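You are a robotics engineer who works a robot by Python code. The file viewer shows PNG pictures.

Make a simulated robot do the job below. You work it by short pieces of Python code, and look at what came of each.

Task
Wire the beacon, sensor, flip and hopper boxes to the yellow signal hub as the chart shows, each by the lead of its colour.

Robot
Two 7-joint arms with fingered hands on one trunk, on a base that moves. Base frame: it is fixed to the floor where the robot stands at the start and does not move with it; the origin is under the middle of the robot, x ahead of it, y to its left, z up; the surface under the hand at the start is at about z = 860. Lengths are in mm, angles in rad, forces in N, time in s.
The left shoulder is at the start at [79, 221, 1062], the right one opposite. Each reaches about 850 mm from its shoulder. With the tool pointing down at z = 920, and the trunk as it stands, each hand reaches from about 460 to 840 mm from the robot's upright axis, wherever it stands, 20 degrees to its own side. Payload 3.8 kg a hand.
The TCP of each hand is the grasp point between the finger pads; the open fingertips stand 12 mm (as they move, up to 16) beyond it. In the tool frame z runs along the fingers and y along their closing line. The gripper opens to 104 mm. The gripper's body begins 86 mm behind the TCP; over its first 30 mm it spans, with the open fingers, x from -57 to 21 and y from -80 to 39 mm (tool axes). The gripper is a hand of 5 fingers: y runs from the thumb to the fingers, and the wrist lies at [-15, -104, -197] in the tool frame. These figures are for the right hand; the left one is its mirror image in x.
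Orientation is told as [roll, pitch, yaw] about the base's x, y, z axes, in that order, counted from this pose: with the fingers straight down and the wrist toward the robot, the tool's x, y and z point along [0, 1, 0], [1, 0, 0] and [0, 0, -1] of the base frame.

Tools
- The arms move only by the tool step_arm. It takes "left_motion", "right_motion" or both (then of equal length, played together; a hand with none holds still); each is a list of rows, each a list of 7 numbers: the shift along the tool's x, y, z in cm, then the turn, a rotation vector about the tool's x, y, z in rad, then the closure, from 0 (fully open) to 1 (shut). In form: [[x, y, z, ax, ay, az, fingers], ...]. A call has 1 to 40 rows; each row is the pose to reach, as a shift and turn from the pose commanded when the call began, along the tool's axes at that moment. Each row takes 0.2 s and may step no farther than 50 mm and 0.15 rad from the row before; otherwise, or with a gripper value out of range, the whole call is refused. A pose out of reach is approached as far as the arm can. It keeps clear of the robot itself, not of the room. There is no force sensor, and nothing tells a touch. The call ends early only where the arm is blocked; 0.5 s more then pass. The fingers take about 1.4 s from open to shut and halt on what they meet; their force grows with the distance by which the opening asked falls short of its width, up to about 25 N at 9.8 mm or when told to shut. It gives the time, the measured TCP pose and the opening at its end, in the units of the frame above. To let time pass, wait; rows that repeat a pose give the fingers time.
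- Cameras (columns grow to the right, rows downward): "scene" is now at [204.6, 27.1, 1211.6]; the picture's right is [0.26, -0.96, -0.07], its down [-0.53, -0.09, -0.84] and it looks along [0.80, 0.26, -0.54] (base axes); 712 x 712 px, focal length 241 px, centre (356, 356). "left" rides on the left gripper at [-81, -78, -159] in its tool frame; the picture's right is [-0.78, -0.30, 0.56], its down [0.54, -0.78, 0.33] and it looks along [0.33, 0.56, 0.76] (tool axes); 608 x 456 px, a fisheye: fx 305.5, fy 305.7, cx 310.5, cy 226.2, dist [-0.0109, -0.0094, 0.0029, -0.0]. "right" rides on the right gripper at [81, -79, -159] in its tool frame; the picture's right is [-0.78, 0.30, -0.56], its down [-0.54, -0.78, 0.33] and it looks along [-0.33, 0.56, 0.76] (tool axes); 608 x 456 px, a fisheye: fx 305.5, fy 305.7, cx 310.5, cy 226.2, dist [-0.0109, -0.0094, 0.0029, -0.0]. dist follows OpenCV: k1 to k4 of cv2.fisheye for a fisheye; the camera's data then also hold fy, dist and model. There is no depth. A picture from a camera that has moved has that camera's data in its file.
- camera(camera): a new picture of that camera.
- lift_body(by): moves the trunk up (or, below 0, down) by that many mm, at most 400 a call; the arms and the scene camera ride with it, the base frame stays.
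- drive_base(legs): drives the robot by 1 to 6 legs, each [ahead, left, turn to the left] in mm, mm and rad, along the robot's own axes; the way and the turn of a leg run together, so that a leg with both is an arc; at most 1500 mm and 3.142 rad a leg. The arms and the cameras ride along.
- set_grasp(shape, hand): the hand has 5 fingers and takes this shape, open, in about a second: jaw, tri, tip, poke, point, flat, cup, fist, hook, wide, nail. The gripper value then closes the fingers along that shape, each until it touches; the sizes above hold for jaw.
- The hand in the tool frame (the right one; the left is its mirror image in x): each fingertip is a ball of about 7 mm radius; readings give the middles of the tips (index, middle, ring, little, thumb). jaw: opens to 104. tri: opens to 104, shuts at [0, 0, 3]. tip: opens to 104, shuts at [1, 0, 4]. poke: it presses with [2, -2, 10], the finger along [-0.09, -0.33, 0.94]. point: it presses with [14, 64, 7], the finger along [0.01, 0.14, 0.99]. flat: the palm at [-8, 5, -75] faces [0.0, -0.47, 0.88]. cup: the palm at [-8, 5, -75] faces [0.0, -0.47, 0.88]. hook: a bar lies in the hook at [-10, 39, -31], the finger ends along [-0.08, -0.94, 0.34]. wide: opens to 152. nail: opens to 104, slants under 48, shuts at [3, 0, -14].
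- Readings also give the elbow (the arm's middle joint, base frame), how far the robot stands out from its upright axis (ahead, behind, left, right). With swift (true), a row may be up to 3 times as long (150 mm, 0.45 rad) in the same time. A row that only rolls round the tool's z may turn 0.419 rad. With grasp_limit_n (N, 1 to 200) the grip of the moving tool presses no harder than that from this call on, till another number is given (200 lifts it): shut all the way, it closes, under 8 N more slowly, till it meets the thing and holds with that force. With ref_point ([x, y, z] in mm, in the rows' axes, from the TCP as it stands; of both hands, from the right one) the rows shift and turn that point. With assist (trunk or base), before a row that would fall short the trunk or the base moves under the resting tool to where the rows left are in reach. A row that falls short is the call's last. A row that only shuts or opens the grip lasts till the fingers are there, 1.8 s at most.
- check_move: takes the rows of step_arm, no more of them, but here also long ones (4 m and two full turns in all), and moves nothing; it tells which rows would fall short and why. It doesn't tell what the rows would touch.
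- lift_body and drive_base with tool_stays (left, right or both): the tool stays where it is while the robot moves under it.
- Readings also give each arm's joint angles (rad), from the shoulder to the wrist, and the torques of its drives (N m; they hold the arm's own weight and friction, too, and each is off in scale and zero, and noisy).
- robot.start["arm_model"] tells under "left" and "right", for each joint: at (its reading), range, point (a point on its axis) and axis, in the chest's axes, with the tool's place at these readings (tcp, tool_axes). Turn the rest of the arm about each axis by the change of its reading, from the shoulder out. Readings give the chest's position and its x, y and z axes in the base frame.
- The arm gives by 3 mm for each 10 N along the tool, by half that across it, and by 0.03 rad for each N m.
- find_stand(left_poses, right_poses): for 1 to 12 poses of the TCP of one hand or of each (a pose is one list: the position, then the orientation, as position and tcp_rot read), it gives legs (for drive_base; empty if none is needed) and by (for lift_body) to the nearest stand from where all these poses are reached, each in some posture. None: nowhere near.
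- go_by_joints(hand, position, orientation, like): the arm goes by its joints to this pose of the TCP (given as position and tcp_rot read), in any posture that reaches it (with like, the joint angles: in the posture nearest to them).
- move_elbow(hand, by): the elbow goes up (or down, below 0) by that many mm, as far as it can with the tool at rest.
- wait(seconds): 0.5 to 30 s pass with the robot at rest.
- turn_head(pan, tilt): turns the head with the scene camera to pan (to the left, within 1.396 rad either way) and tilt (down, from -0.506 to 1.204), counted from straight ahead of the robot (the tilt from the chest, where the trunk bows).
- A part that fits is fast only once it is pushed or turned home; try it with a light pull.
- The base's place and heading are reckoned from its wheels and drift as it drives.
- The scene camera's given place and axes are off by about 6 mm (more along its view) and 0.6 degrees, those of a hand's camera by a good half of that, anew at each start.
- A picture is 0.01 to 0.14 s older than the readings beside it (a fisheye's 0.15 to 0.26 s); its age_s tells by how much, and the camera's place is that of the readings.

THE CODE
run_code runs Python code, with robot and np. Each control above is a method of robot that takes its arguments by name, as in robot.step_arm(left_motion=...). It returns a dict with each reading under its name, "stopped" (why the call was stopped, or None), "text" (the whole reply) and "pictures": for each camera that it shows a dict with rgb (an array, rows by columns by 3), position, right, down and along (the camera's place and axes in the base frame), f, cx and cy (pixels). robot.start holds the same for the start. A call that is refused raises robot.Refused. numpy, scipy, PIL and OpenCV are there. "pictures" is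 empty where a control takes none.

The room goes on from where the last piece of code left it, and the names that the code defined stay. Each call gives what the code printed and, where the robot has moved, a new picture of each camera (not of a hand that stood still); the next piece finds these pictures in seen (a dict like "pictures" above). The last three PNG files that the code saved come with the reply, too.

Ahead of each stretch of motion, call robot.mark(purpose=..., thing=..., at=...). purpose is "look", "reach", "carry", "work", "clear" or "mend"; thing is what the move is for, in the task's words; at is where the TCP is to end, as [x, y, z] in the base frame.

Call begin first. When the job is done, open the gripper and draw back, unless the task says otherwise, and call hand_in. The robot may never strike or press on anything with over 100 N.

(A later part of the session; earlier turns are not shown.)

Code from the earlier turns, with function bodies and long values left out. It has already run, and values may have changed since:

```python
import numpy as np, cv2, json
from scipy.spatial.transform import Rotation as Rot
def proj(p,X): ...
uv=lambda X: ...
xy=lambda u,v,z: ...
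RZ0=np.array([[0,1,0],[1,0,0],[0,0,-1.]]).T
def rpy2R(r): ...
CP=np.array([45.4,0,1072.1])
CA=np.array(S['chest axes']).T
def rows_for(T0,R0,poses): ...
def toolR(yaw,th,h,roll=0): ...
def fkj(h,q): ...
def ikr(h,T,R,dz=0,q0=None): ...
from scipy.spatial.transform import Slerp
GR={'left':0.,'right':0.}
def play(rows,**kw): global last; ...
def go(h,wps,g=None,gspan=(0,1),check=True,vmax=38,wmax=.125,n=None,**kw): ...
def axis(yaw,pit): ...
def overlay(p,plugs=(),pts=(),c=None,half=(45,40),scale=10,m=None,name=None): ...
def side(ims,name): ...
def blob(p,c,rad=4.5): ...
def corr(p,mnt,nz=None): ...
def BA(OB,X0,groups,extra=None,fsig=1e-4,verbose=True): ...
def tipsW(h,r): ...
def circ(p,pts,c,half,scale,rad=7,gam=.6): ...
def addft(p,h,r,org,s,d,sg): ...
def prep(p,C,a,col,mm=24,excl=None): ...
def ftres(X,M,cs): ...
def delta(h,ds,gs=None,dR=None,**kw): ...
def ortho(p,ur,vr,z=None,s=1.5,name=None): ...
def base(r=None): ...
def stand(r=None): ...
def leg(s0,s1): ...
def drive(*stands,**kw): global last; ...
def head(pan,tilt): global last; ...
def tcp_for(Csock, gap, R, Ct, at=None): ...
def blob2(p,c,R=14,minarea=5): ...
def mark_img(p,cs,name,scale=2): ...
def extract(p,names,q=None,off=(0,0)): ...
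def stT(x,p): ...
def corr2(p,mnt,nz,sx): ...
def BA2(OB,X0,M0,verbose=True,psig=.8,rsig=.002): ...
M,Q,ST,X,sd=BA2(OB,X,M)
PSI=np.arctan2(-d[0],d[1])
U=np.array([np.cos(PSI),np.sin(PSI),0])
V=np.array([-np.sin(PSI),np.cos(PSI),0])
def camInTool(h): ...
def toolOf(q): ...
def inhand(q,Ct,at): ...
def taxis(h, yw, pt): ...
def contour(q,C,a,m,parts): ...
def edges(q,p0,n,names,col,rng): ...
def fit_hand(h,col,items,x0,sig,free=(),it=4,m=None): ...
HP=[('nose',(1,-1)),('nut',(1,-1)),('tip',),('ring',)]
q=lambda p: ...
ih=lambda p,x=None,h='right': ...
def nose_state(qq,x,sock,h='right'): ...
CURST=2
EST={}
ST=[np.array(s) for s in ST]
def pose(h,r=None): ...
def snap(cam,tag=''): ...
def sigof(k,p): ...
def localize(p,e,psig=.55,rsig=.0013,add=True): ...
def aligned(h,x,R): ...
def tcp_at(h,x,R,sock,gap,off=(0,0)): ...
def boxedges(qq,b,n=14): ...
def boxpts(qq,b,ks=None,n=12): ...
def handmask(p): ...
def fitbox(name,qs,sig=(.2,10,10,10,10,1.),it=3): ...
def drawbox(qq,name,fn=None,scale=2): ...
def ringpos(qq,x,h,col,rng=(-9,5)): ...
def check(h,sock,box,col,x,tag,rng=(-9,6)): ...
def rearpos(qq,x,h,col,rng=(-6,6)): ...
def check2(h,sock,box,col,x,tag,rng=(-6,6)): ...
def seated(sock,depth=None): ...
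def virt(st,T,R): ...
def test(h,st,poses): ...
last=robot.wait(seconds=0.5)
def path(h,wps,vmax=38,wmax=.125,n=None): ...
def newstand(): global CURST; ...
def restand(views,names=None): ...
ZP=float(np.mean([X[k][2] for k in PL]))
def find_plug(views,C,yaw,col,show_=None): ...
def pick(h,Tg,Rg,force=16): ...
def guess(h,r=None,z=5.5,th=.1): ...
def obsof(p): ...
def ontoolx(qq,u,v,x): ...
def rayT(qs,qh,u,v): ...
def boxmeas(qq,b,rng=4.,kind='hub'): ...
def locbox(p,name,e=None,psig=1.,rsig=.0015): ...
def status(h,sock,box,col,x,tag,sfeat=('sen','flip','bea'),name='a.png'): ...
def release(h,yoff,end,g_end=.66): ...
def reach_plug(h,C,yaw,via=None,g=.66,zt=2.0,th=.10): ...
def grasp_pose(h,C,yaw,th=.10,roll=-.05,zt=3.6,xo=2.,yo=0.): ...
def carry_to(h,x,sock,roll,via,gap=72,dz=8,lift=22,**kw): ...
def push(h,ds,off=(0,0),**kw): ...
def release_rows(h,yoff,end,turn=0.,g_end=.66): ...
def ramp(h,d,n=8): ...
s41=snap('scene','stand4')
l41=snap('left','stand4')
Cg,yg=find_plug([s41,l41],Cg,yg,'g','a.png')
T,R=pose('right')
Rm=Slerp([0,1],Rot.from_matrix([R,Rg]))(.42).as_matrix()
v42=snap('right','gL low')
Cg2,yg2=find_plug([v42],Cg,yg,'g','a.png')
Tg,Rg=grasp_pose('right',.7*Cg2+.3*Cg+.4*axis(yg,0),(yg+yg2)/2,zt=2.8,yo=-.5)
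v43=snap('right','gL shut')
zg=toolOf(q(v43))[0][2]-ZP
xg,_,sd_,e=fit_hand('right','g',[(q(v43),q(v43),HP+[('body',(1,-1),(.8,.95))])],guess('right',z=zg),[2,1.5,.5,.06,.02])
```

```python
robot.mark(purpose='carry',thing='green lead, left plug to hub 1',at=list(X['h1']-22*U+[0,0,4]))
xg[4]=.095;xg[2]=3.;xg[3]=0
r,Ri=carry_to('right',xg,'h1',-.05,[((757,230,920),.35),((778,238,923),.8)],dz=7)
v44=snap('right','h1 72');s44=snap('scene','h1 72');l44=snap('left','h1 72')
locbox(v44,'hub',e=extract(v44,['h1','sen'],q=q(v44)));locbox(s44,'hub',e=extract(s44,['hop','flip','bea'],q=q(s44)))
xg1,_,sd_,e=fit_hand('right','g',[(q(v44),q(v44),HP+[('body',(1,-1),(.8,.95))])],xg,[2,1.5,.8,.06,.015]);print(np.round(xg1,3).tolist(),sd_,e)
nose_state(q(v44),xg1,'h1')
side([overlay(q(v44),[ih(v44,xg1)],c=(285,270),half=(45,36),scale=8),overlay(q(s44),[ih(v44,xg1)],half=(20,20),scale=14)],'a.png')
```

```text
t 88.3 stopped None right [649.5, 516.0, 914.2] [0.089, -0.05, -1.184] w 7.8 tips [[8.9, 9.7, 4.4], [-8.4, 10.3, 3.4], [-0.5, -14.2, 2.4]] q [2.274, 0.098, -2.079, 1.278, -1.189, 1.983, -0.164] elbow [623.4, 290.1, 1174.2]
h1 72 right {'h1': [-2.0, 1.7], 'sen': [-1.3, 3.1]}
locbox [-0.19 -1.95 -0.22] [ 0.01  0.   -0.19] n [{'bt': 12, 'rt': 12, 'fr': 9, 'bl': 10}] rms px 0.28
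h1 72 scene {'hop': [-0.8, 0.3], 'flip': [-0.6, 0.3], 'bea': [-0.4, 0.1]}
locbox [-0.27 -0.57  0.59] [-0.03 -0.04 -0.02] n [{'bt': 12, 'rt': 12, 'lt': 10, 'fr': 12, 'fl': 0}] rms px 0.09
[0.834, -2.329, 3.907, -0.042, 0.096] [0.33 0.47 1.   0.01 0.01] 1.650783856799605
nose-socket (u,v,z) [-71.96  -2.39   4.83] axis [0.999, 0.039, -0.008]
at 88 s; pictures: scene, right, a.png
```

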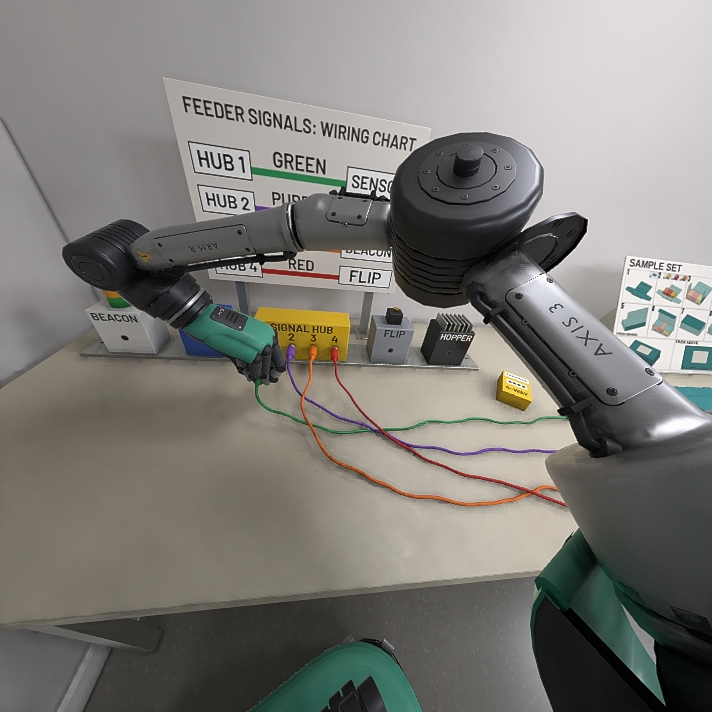

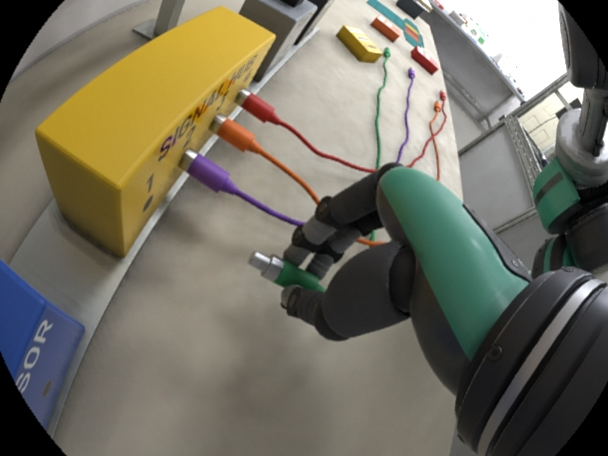

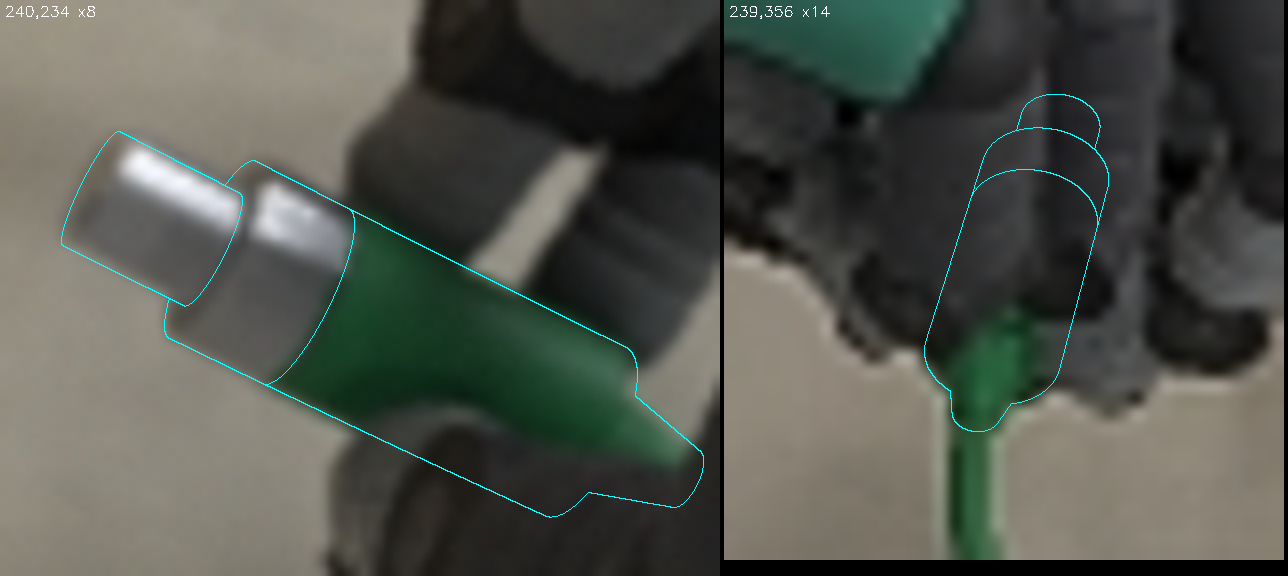

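```python
x_=xg1.copy();x_[2]=3.3
xg,_,sd_,e=fit_hand('right','g',[(q(v44),q(v44),HP+[('body',(1,-1),(.8,.95))])],x_,[2,1.5,.1,.06,.01]);print(np.round(xg,3).tolist())
Ri=aligned('right',xg,toolR(PSI-np.pi/2,.10,'right',-.02))
print(test('right',stand(),[(tcp_at('right',xg,Ri,'h1',-24),Ri)]))
r=go('right',[(tcp_at('right',xg,Ri,'h1',38,(.8,2)),Ri),(tcp_at('right',xg,Ri,'h1',5,(.5,1)),Ri)],vmax=20)
v45=snap('right','h1 5');s45=snap('scene','h1 5')
locbox(v45,'hub');locbox(s45,'hub',e=extract(s45,['bea'],q=q(s45)))
nose_state(q(v45),xg,'h1');print(last['right_joint torques'])
side([overlay(q(v45),[ih(v45,xg)],c=(285,270),half=(45,36),scale=8),overlay(q(s45),[ih(v45,xg),seated('h2')],c=proj(q(s45),X['h1']-20*V-20*U),half=(26,22),scale=14)],'a.png')
```

```text
[1.028, -2.53, 3.315, -0.045, 0.098]
every row is in reach
t 90.0 stopped None right [710.9, 546.2, 910.0] [0.098, -0.023, -1.225] w 7.8 tips [[8.9, 9.7, 4.4], [-8.4, 10.3, 3.4], [-0.5, -14.2, 2.4]] q [2.183, 0.026, -2.124, 0.948, -1.279, 1.977, -0.367] elbow [607.9, 312.5, 1146.8]
locbox [ 0.93 -1.63  0.9 ] [ 0.05  0.04 -0.04] n [{'ft': 10, 'bt': 12, 'rt': 12, 'fl': 8, 'bl': 5}] rms px 0.39
h1 5 scene {'bea': [-0.4, 0.1]}
locbox [-0.13 -0.58  0.4 ] [-0.02 -0.03 -0.02] n [{'bt': 10, 'rt': 12, 'lt': 0, 'fr': 12, 'fl': 0}] rms px 0.12
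nose-socket (u,v,z) [-5.19  0.25  1.27] axis [1.0, 0.003, 0.001]
[17.58, 0.7, 4.72, -2.67, -0.48, 0.53, 0.09]
at 90 s; pictures: scene, right, a.png
```

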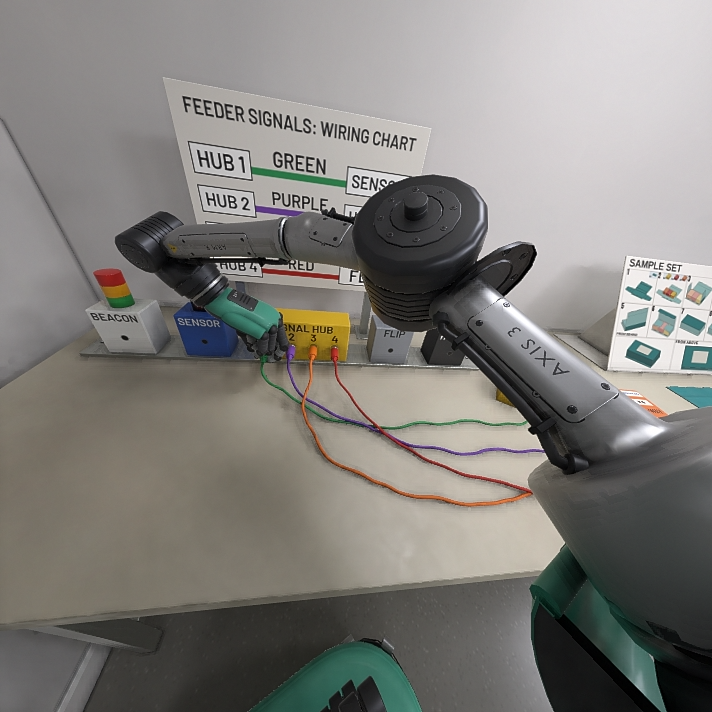

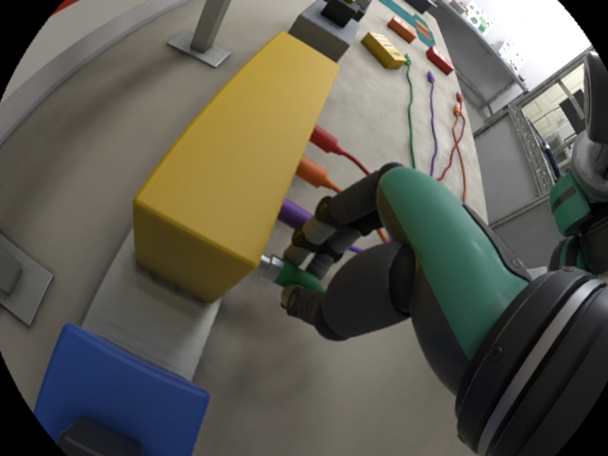

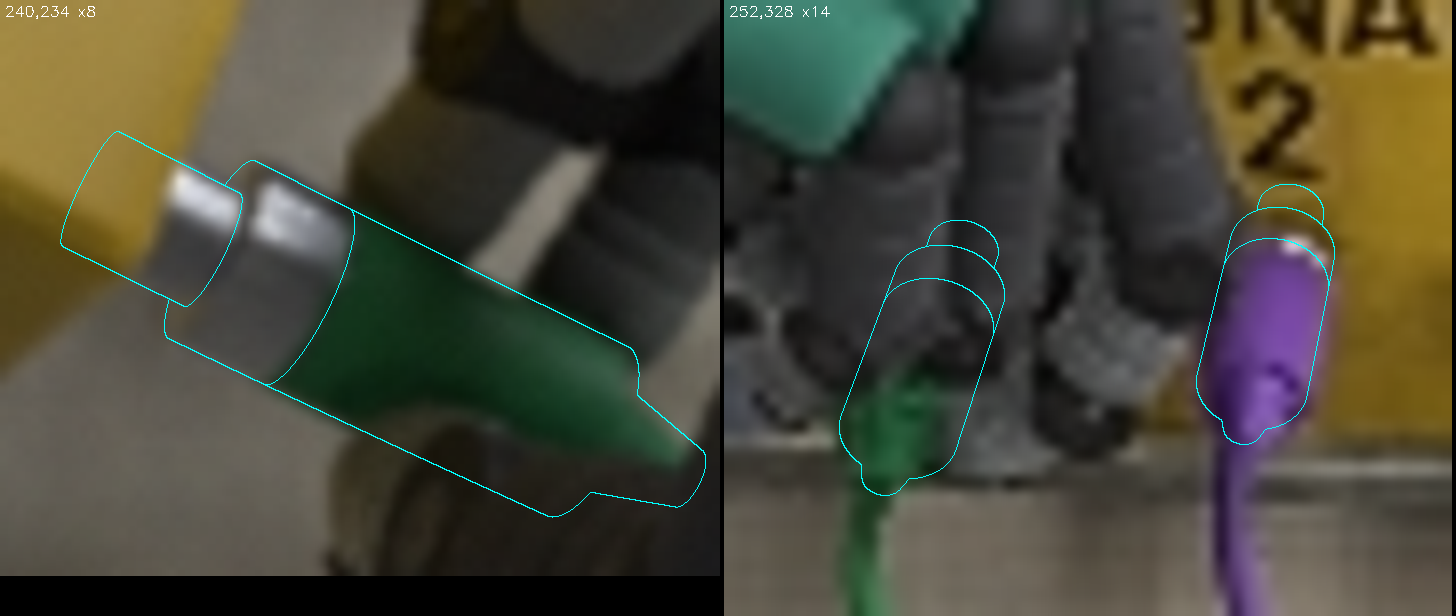

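```python
robot.mark(purpose='work',thing='green lead plug into hub socket 1',at=list(tcp_at('right',xg,Ri,'h1',-10.5)))
r=push('right',(2.5,5.5,8,10,10.7),off=(-.1,-.4))
v46,s46,x46=status('right','h1','hub','g',xg,'h1 in',sfeat=('bea',))
```

```text
every row is in reach
t 91.3 stopped None right [719.4, 548.9, 910.7] [0.1, -0.023, -1.225] w 7.8 tips [[8.9, 9.7, 4.4], [-10.6, 10.6, 4.0], [-0.5, -14.2, 2.4]] q [2.164, 0.009, -2.131, 0.885, -1.293, 1.979, -0.41] elbow [611.0, 315.0, 1141.4]
locbox [-1.21 -2.29  0.54] [ 0.01  0.07 -0.01] n [{'ft': 8, 'bt': 12, 'rt': 12, 'fl': 8, 'bl': 9}] rms px 0.33
h1 in scene {'bea': [-0.4, 0.2]}
loc [ 0.16 -0.07  0.02] [-0.   -0.02 -0.03] res {'bea': [0.0, -0.0]}
slide in hand: rear -0.15 ring 0.0
nose-socket (u,v,z) [3.3  1.08 1.7 ] axis [1.0, 0.003, 0.001]
tool-socket [-29.8   -1.41   4.92] torques [17.39, 1.15, 4.14, -4.98, -1.06, 0.14, 0.13]
at 91 s; pictures: scene, right, a.png
```

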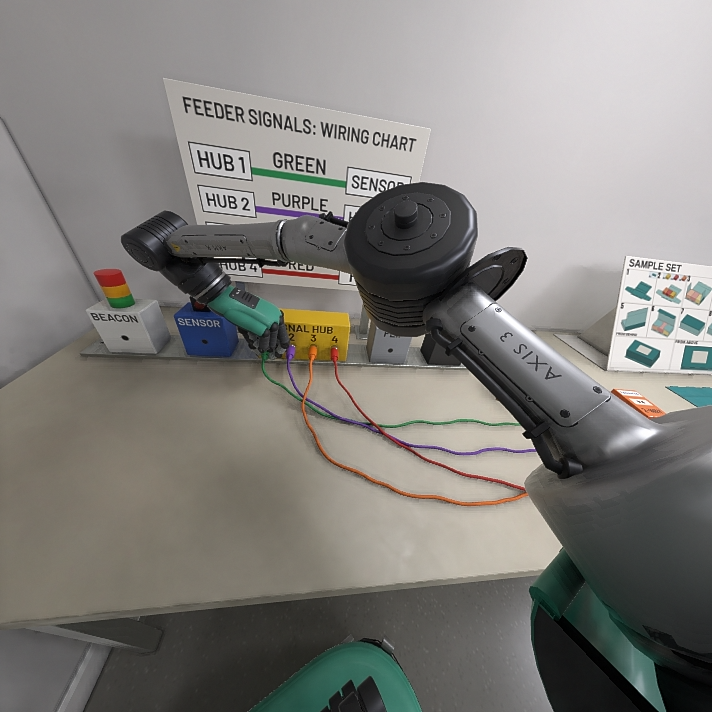

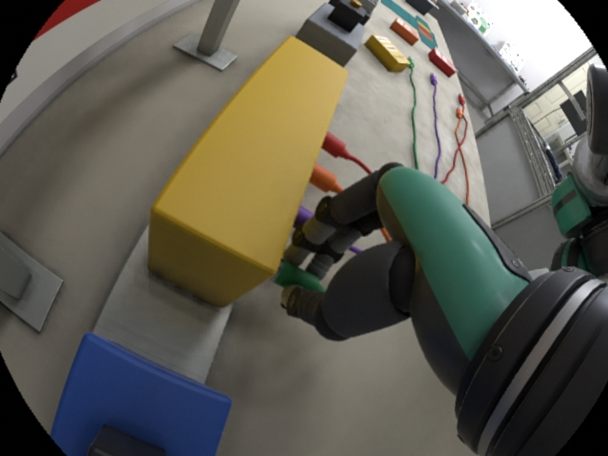

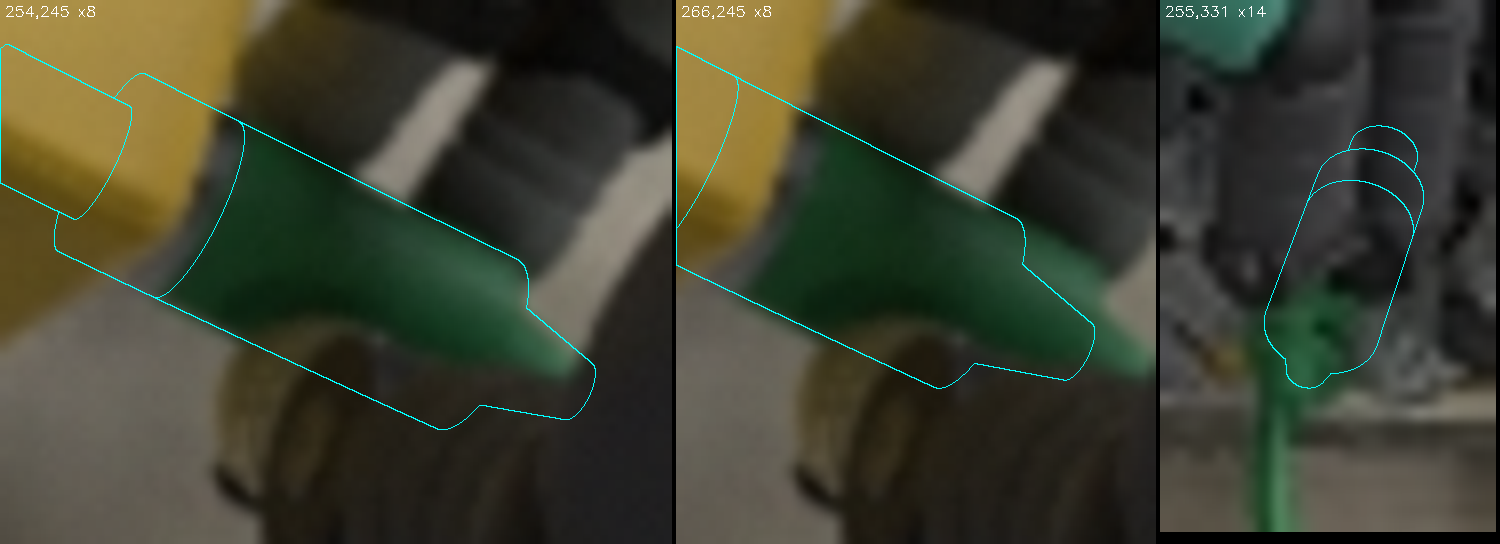

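```python
r=push('right',(3,6,9,11.5,13.3,14),off=(-.5,-.4),grasp_limit_n=20)
v47,s47,x47=status('right','h1','hub','g',x46,'h1 home',sfeat=('bea',))
```

```text
every row is in reach
t 92.6 stopped None right [728.2, 551.8, 909.5] [0.093, -0.025, -1.223] w 6.8 tips [[8.2, 9.9, 4.4], [-9.1, 10.4, 4.7], [-1.7, -12.4, 3.9]] q [2.14, -0.019, -2.143, 0.798, -1.309, 1.986, -0.471] elbow [603.2, 320.4, 1134.5]
locbox [-0.76 -1.91 -0.52] [ 0.01  0.04 -0.11] n [{'ft': 6, 'bt': 12, 'rt': 12, 'fl': 6, 'bl': 8}] rms px 0.33
h1 home scene {'bea': [-0.4, 0.2]}
loc [ 0.15 -0.06  0.03] [-0.   -0.02 -0.03] res {'bea': [0.0, -0.0]}
slide in hand: rear -1.0 ring 0.3
nose-socket (u,v,z) [12.19  0.45  1.16] axis [1.0, 0.004, -0.006]
tool-socket [-19.89  -2.05   4.6 ] torques [20.31, 4.16, 2.04, -7.48, -3.19, -1.72, 0.44]
at 93 s; pictures: scene, right, a.png
```

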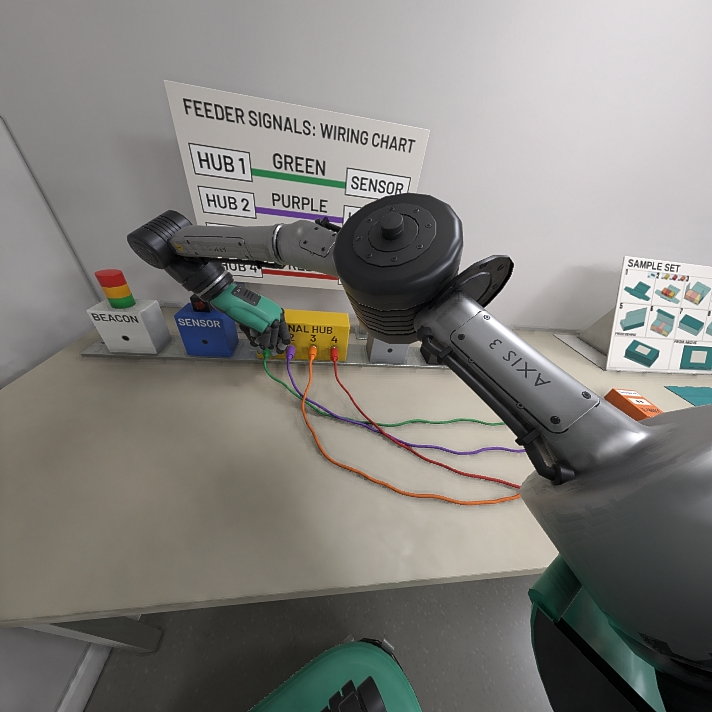

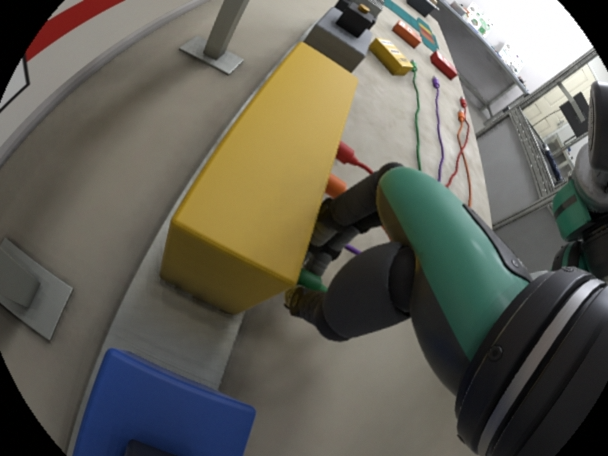

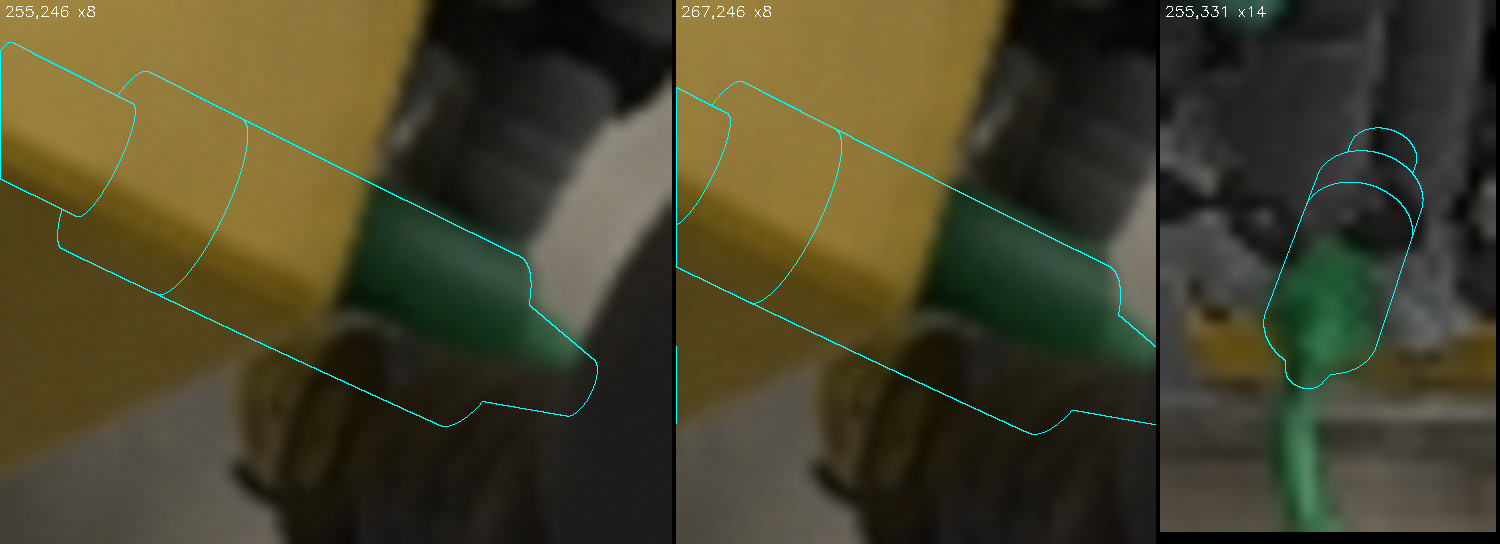

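```python
r=delta('right',[xy(d,0,-.2) for d in(-3.5,-7,-9.8,-11.6,-12)],grasp_limit_n=4)
v48,s48,x48=status('right','h1','hub','g',xg,'h1 pull',sfeat=('bea',))
```

```text
t 94.1 stopped None right [724.6, 550.3, 909.4] [0.102, -0.022, -1.223] w 8.7 tips [[9.0, 9.6, 4.9], [-9.1, 11.0, 3.8], [1.8, -15.7, 3.4]] q [2.159, 0.007, -2.133, 0.867, -1.304, 1.977, -0.422] elbow [608.8, 317.4, 1137.2]
locbox [-0.24 -0.71 -0.01] [ 0.02  0.04 -0.05] n [{'ft': 7, 'bt': 12, 'rt': 12, 'fl': 6, 'bl': 8}] rms px 0.31
h1 pull scene {'bea': [-0.4, 0.2]}
loc [ 0.15 -0.06  0.03] [-0.   -0.02 -0.03] res {'bea': [0.0, -0.0]}
slide in hand: rear 1.75 ring 0.7
nose-socket (u,v,z) [11.36  0.43  0.46] axis [1.0, 0.004, 0.002]
tool-socket [-23.64  -2.12   3.64] torques [15.67, -0.48, 4.59, -3.2, 0.05, 0.58, -0.05]
at 94 s; pictures: scene, right, a.png
```

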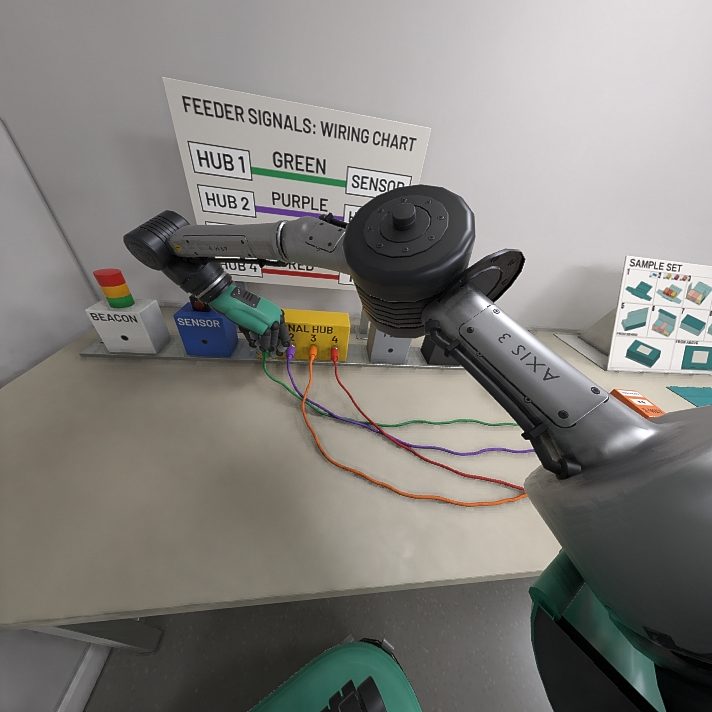

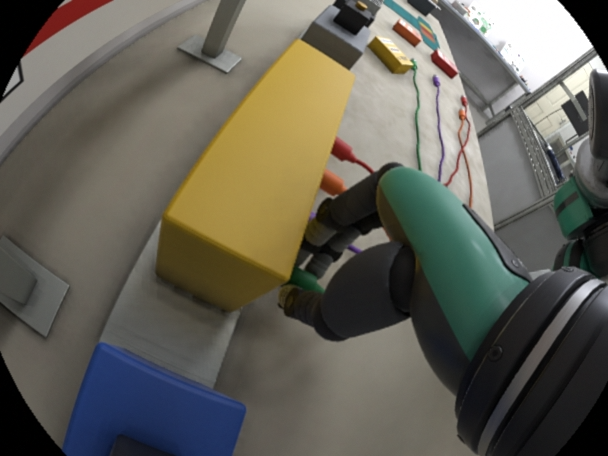

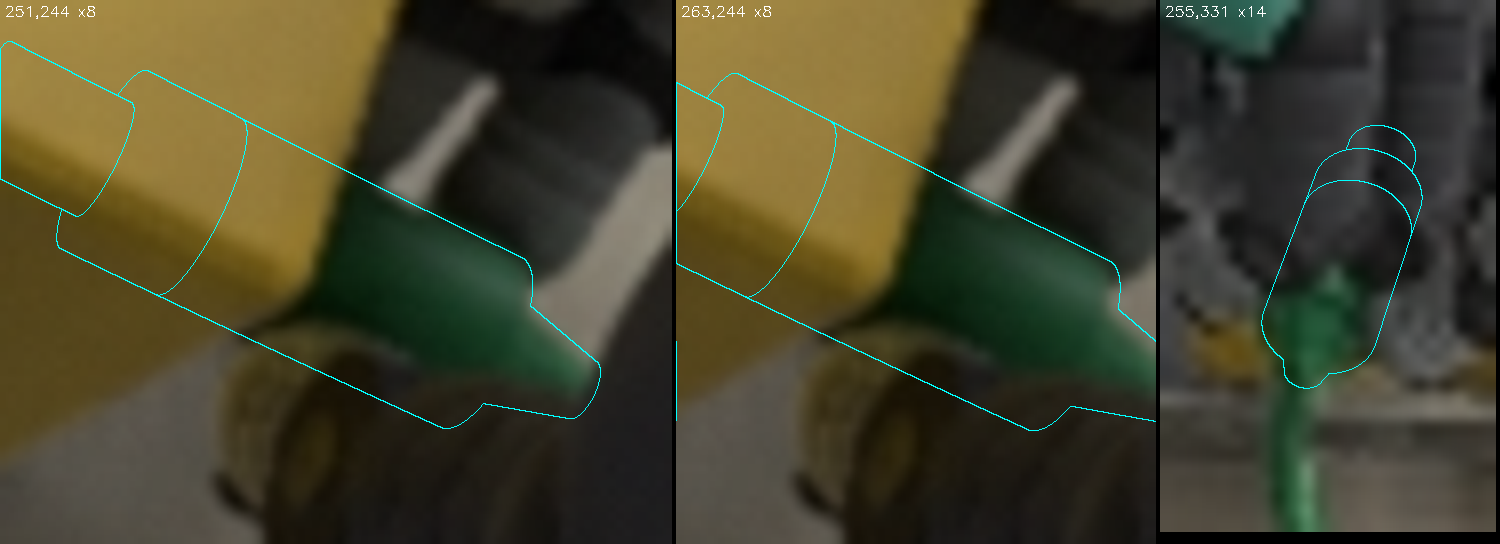

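```python
def robpose(x,y,z,yaw=0.):
    """pose given in the robot's own axes, in the world frame"""
    b=base();Rw,t=stT(ST[CURST],{'read':last});Rz=Rot.from_euler('z',b[2]).as_matrix()
    return Rw@(np.r_[b[:2],0]+Rz@[x,y,z])+t,Rw@Rz@rpy2R([0,0,yaw])
Tp,Rpk=robpose(450,-410,1190,0.)
robot.mark(purpose='clear',thing='green lead plug in hub socket 1',at=list(Tp))
T,R=pose('right');rr=release_rows('right',-2.2,(-62,-5,55),turn=.28)[:6]
def rowpose(T,R,row): return T+R@np.array(row[:3])*10,R@Rot.from_rotvec(row[3:6]).as_matrix()
T5,R5=rowpose(T,R,rr[-1]);EST['right']=(last,T5,R5)
sl=Slerp([0,1],Rot.from_matrix([R5,Rpk]));pp=path('right',[(xy(775,170,1020),sl(.3).as_matrix()),(Tp,Rpk)],vmax=42,wmax=.135);EST['right']=(last,T,R)
rr+=rows_for(T,R,[(a,b,.66) for a,b in pp[1:]]);print(len(rr),robot.check_move(right_motion=rr)['text'].split('\n')[0])
r=play({'right':rr})
s49=snap('scene','parked');v49=snap('right','parked');l49=snap('left','parked')
locbox(s49,'hub',e=extract(s49,['bea','sen','flip','hop'],q=q(s49)))
ortho(q(s49),(490,960),(-620,330),s=1.5,name='a.png');ortho(q(v49),(490,960),(-620,330),s=1.5,name='b.png');
```

```text
23 every row is in reach
t 99.4 stopped None right [821.2, 229.8, 1190.4] [0.002, -0.004, 0.792] w 34.3 tips [[9.3, 25.1, 3.9], [-8.0, 24.4, 4.1], [0.5, -25.8, 3.2]] q [2.644, 1.328, -1.489, 1.641, -1.51, 1.82, -2.813] elbow [671.3, -48.6, 1135.0]
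parked scene {'bea': [-0.4, 0.2], 'sen': [-0.5, 0.1], 'flip': [-0.6, 0.2], 'hop': [-0.7, 0.3]}
locbox [-0.35 -0.66  0.61] [-0.02 -0.03 -0.02] n [{'bt': 12, 'rt': 12, 'lt': 12, 'fr': 12, 'fl': 11}] rms px 0.1
at 99 s; pictures: scene, right, a.png, b.png
```

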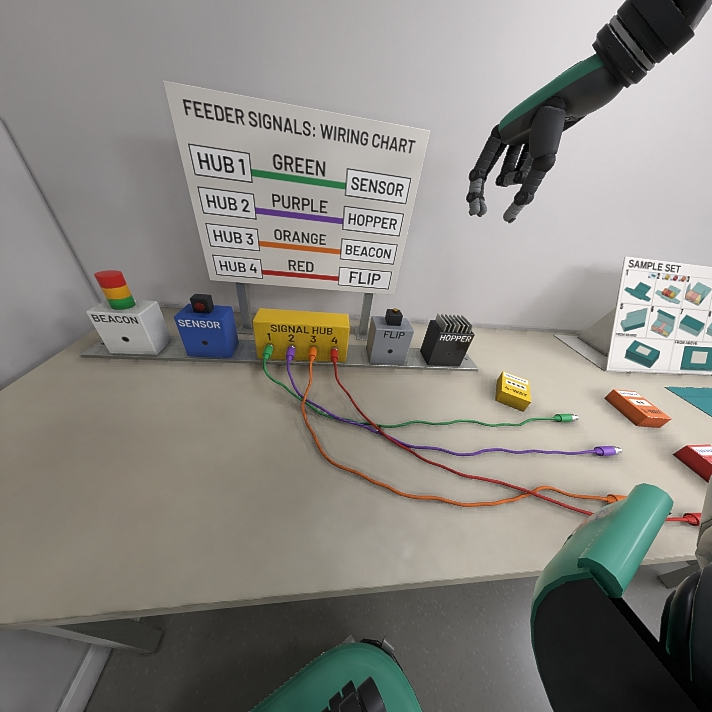

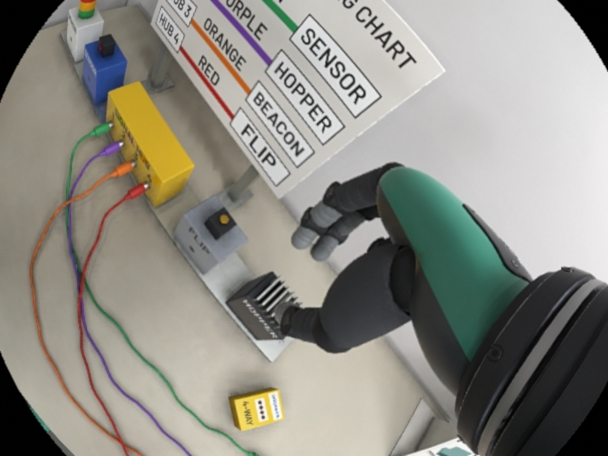

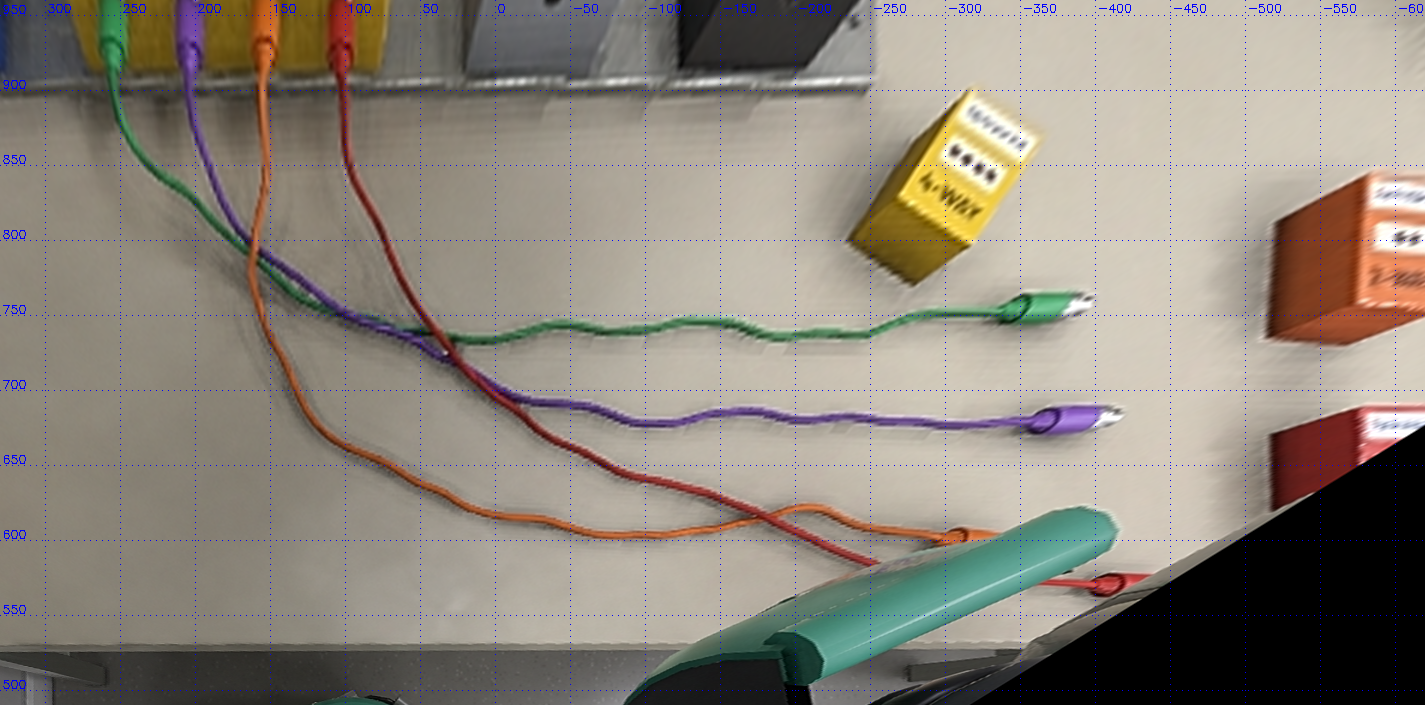

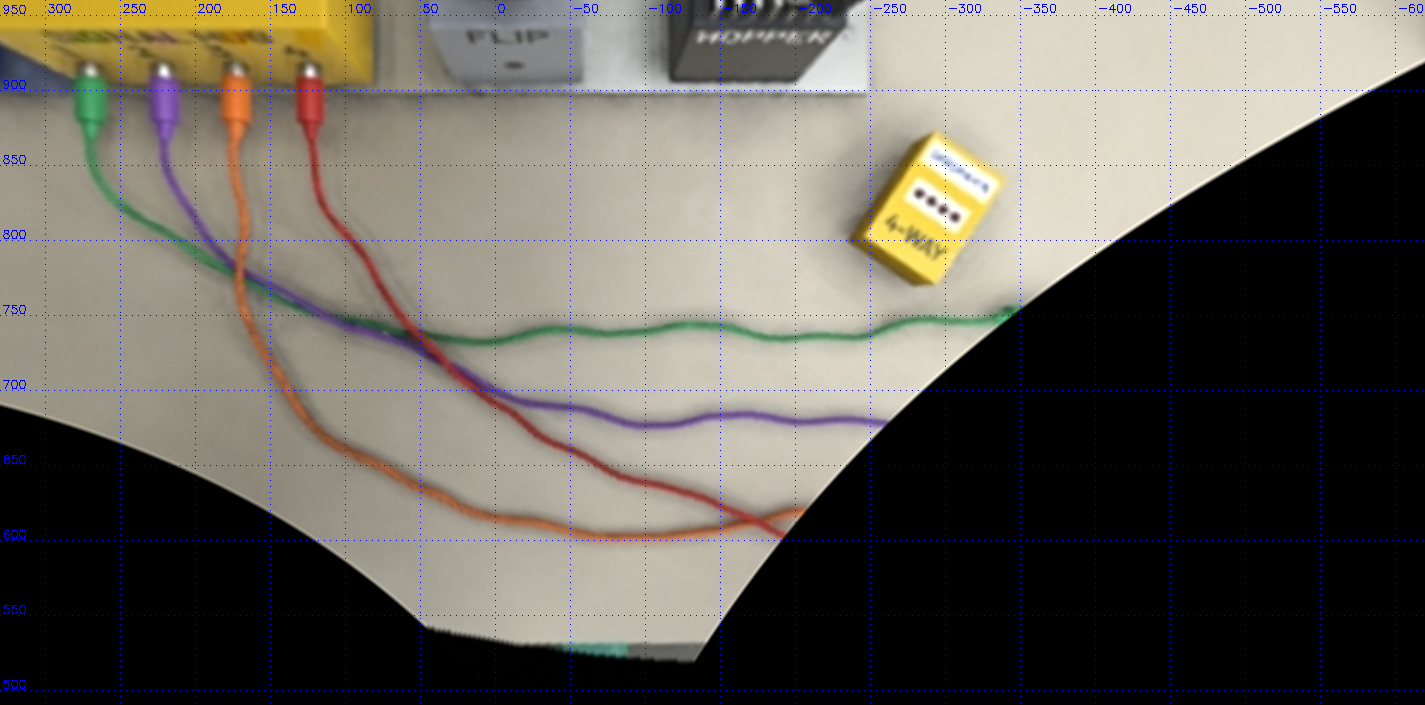

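```python
far={'r':(xy(567,-412,ZP),'flip'),'o':(xy(598,-305,ZP),'bea'),'g':(xy(748,-352,ZP),'sen'),'p':(xy(676,-372,ZP),'hop')}
xl=np.array([-1.5,0,4,0,.1])
def test2(h,st,poses):
    T0,R0_=pose(h);c=robot.check_move(**{h+'_motion':rows_for(T0,R0_,[virt(st,T,R)+(GR[h],) for T,R in poses])});t=c['text'].split('\n')[0]
    return 'ok' if 'every' in t else t.replace('left hand would fall short: ','')[:85]
for st in[(230,-120,-.3),(245,-100,-.3),(230,-150,-.2),(215,-170,-.3)]:
    print(st)
    for c,(P,sk) in far.items():
        Tg,Rg=grasp_pose('left',P,PSI-np.pi/2)
        ro=.15 if sk in('flip','hop') else 0.
        Rl=aligned('left',xl,toolR(PSI+np.pi/2,.1,'left',ro))
        print('  ',c,test2('left',st,[(Tg+[0,0,90],Rg),(Tg,Rg),(Tg+[0,0,120],Rg),(tcp_at('left',xl,Rl,sk,72)+[0,0,8],Rl),(tcp_at('left',xl,Rl,sk,-35),Rl)]))
```

```text
(230, -120, -0.3)
   r row 1, 2, 3, 4 (row 1: joint 2 at its end (1 is at the shoulder); short by 224.0 mm a
   o row 1, 2, 3, 4 (row 1: joint 2 at its end (1 is at the shoulder); short by 107.0 mm a
   g row 1, 2, 3, 4 (row 1: joint 2 at its end (1 is at the shoulder); short by 136.0 mm a
   p row 1, 2, 3, 4, 5 (row 1: joint 2 at its end (1 is at the shoulder); short by 162.0 m
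(245, -100, -0.3)
   r row 1, 2, 3, 4 (row 1: joint 2 at its end (1 is at the shoulder); short by 249.0 mm a
   o row 1, 2, 3, 4 (row 1: joint 2 at its end (1 is at the shoulder); short by 133.0 mm a
   g row 1, 2, 3, 4 (row 1: joint 2 at its end (1 is at the shoulder); short by 158.0 mm a
   p row 1, 2, 3, 4, 5 (row 1: joint 2 at its end (1 is at the shoulder); short by 185.0 m
(230, -150, -0.2)
   r row 1, 2, 3, 4 (row 1: joint 2 at its end (1 is at the shoulder); short by 227.0 mm a
   o row 1, 2, 3, 4, 5 (row 1: the arm would meet the robot's body; short by 141.0 mm and 
   g row 1, 2, 3, 4 (row 1: joint 2 at its end (1 is at the shoulder); short by 149.0 mm a
   p row 1, 2, 3, 4, 5 (row 1: joint 2 at its end (1 is at the shoulder); short by 171.0 m
(215, -170, -0.3)
   r row 1, 2, 3, 4 (row 1: joint 2 at its end (1 is at the shoulder); short by 170.0 mm a
   o row 1, 2, 3, 4, 5 (row 1: joint 2 at its end (1 is at the shoulder); short by 49.0 mm
   g row 1, 2, 3, 4 (row 1: joint 2 at its end (1 is at the shoulder); short by 77.0 mm an
   p row 1, 2, 3, 4, 5 (row 1: joint 2 at its end (1 is at the shoulder); short by 104.0 m
at 99 s; pictures: scene
```

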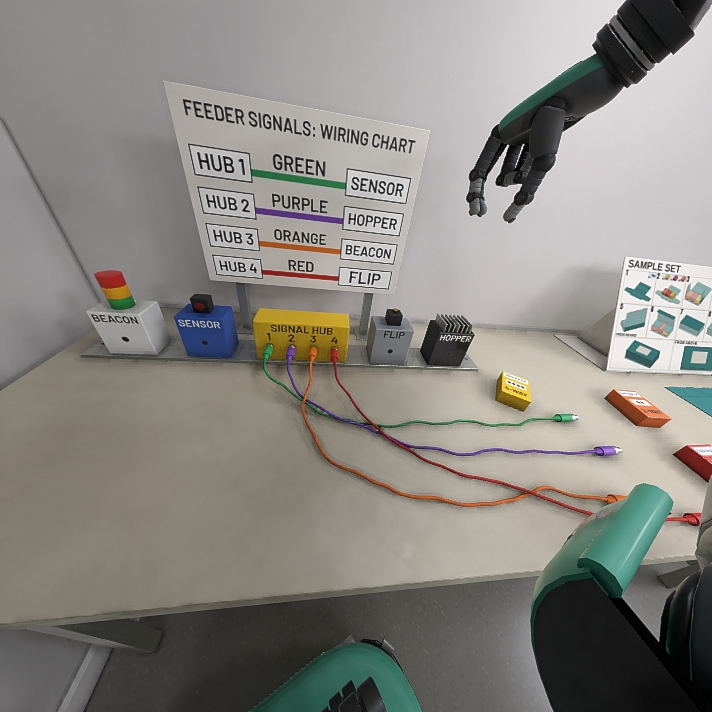

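```python
def torob(st,T,R):
    Rz=Rot.from_euler('z',-(st[2]+PSI)).as_matrix();return Rz@(T-xy(st[0],st[1],0)),Rz@R
def fromrob(T,R):
    s=stand();Rz=Rot.from_euler('z',s[2]+PSI).as_matrix();return xy(s[0],s[1],0)+Rz@T,Rz@R
MY=np.diag([1,-1,1.]);MX=np.diag([-1,1,1.])
def chk(h,poses):
    T0,R0_=pose(h);t=robot.check_move(**{h+'_motion':rows_for(T0,R0_,[fromrob(T,R)+(GR[h],) for T,R in poses])})['text'].split('\n')[0]
    return 'ok' if 'every' in t else t.split('short: ',1)[1][:85]
def seq(st,c):
    P,sk=far[c];Tg,Rg=grasp_pose('left',P,PSI-np.pi/2);ro=.15 if sk in('flip','hop') else 0.;Rl=aligned('left',xl,toolR(PSI+np.pi/2,.1,'left',ro))
    return [torob(st,T,R) for T,R in[(Tg+[0,0,90],Rg),(Tg,Rg),(Tg+[0,0,120],Rg),(tcp_at('left',xl,Rl,sk,72)+[0,0,8],Rl),(tcp_at('left',xl,Rl,sk,-35),Rl)]]
for st in[(230,-120,-.3),(245,-100,-.3),(225,-150,-.25),(215,-150,-.4)]:
    print(st)
    for c in far: print('  ',c,chk('right',[(np.array([550,-100,1000.]),RZ0)]+[(MY@T,MY@R@MX) for T,R in seq(st,c)]))
st=(230,-120,-.3)
for via in[(560,330,1000),(600,250,1050),(500,350,950),(620,200,1100)]:
    print(via,chk('left',[(np.array(via,float),RZ0)]+seq(st,'r')))
```

```text
(230, -120, -0.3)
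   r ok
   o row 5 (row 5: joint 4 at its end (1 is at the shoulder); short by 577.0 mm and 1.082 
   g ok
   p ok
(245, -100, -0.3)
   r ok
   o row 5, 6 (row 5: joint 4 at its end (1 is at the shoulder); short by 574.0 mm and 1.0
   g ok
   p ok
(225, -150, -0.25)
   r ok
   o row 5 (row 5: joint 4 at its end (1 is at the shoulder); short by 587.0 mm and 1.1 ra
   g ok
   p ok
(215, -150, -0.4)
   r ok
   o row 5, 6 (row 5: joint 4 at its end (1 is at the shoulder); short by 675.0 mm and 1.2
   g ok
   p ok
(560, 330, 1000) row 2, 3, 4, 5 (row 2: joint 2 at its end (1 is at the shoulder); short by 208.0 mm a
(600, 250, 1050) row 2, 3, 4, 5 (row 2: joint 2 at its end (1 is at the shoulder); short by 228.0 mm a
(500, 350, 950) row 2, 3, 4, 5 (row 2: joint 2 at its end (1 is at the shoulder); short by 201.0 mm a
(620, 200, 1100) row 2, 3, 4, 5 (row 2: joint 2 at its end (1 is at the shoulder); short by 263.0 mm a
at 99 s; pictures: scene
```

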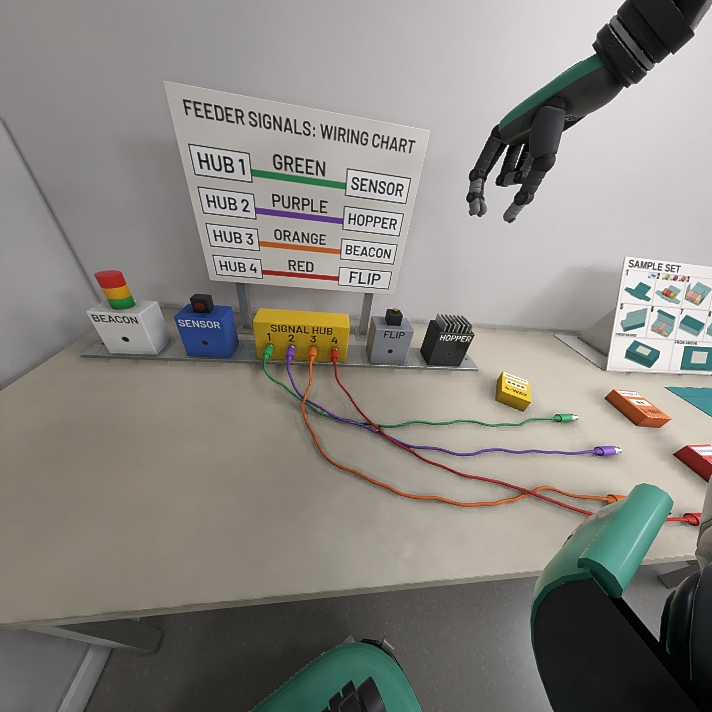

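```python
def seqo(st,c,via):
    s_=seq(st,c);sl=Slerp([0,1],Rot.from_matrix([s_[2][1],s_[3][1]]))
    return s_[:3]+[(torob(st,xy(*p_),np.eye(3))[0],sl(f).as_matrix()) for p_,f in via]+s_[3:]
for st in[(230,-120,-.3),(240,-100,-.3),(235,-110,-.2)]:
    print(st,chk('right',[(np.array([550,-100,1000.]),RZ0)]+[(MY@T,MY@R@MX) for T,R in seqo(st,'o',[((750,-100,1000),.3),((800,200,980),.7)])]))
st=(235,-112,-.27)
for c in 'rgp': print(c,chk('right',[(np.array([550,-100,1000.]),RZ0)]+[(MY@T,MY@R@MX) for T,R in seq(st,c)]))
print('o',chk('right',[(np.array([550,-100,1000.]),RZ0)]+[(MY@T,MY@R@MX) for T,R in seqo(st,'o',[((750,-100,1000),.3),((800,200,980),.7)])]))
T,R=seq(st,'r')[0];T=T+[30,40,30]
q1_,m_,ps=ikr('left',T,R,0,[2.3,.1,1.9,1.8,1.8,-1.5,1.0]);print(q1_,m_,ps[3]);q0_=np.array(last['left_joint angles'])
for f in np.linspace(0,1,9):
    Tt,Rt,J,ps=fkj('left',q0_+f*(q1_-q0_));print(round(f,2),(CA@Tt+CP).round(),'z',(CA@Rt)[:,2].round(2),'elbow',(CA@ps[3]+CP).round(),'wrist',(CA@ps[5]+CP).round())
```

```text
(230, -120, -0.3) ok
(240, -100, -0.3) ok
(235, -110, -0.2) ok
r ok
g ok
p ok
o ok
[ 2.97 -0.4   2.57  2.14  2.86 -1.83  0.22] -1 [ 218.72  121.71 1303.71]
0.0 [ 414.  294. 1223.] z [ 0. -0. -1.] elbow [ 115.  473. 1210.] wrist [ 309.  309. 1420.]
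0.12 [ 285.  313. 1326.] z [ 0.42 -0.29 -0.86] elbow [  76.  506. 1134.] wrist [ 116.  400. 1443.]
0.25 [ 133.  350. 1343.] z [ 0.68 -0.54 -0.5 ] elbow [  97.  514. 1052.] wrist [ -42.  489. 1350.]
0.38 [  16.  392. 1277.] z [ 0.7  -0.72 -0.04] elbow [ 167.  496. 1003.] wrist [-102.  557. 1183.]
0.5 [ -24.  423. 1167.] z [ 0.46 -0.81  0.36] elbow [ 256.  453. 1010.] wrist [ -43.  590. 1019.]
0.62 [  12.  431. 1071.] z [ 0.06 -0.81  0.58] elbow [ 326.  387. 1073.] wrist [101. 578. 928.]
0.75 [  89.  412. 1027.] z [-0.38 -0.73  0.57] elbow [ 345.  304. 1168.] wrist [261. 522. 936.]
0.88 [ 160.  368. 1037.] z [-0.72 -0.59  0.37] elbow [ 303.  213. 1257.] wrist [ 373.  433. 1023.]
1.0 [ 195.  312. 1073.] z [-0.91 -0.42  0.07] elbow [ 219.  122. 1304.] wrist [ 410.  328. 1132.]
at 99 s; pictures: scene
```

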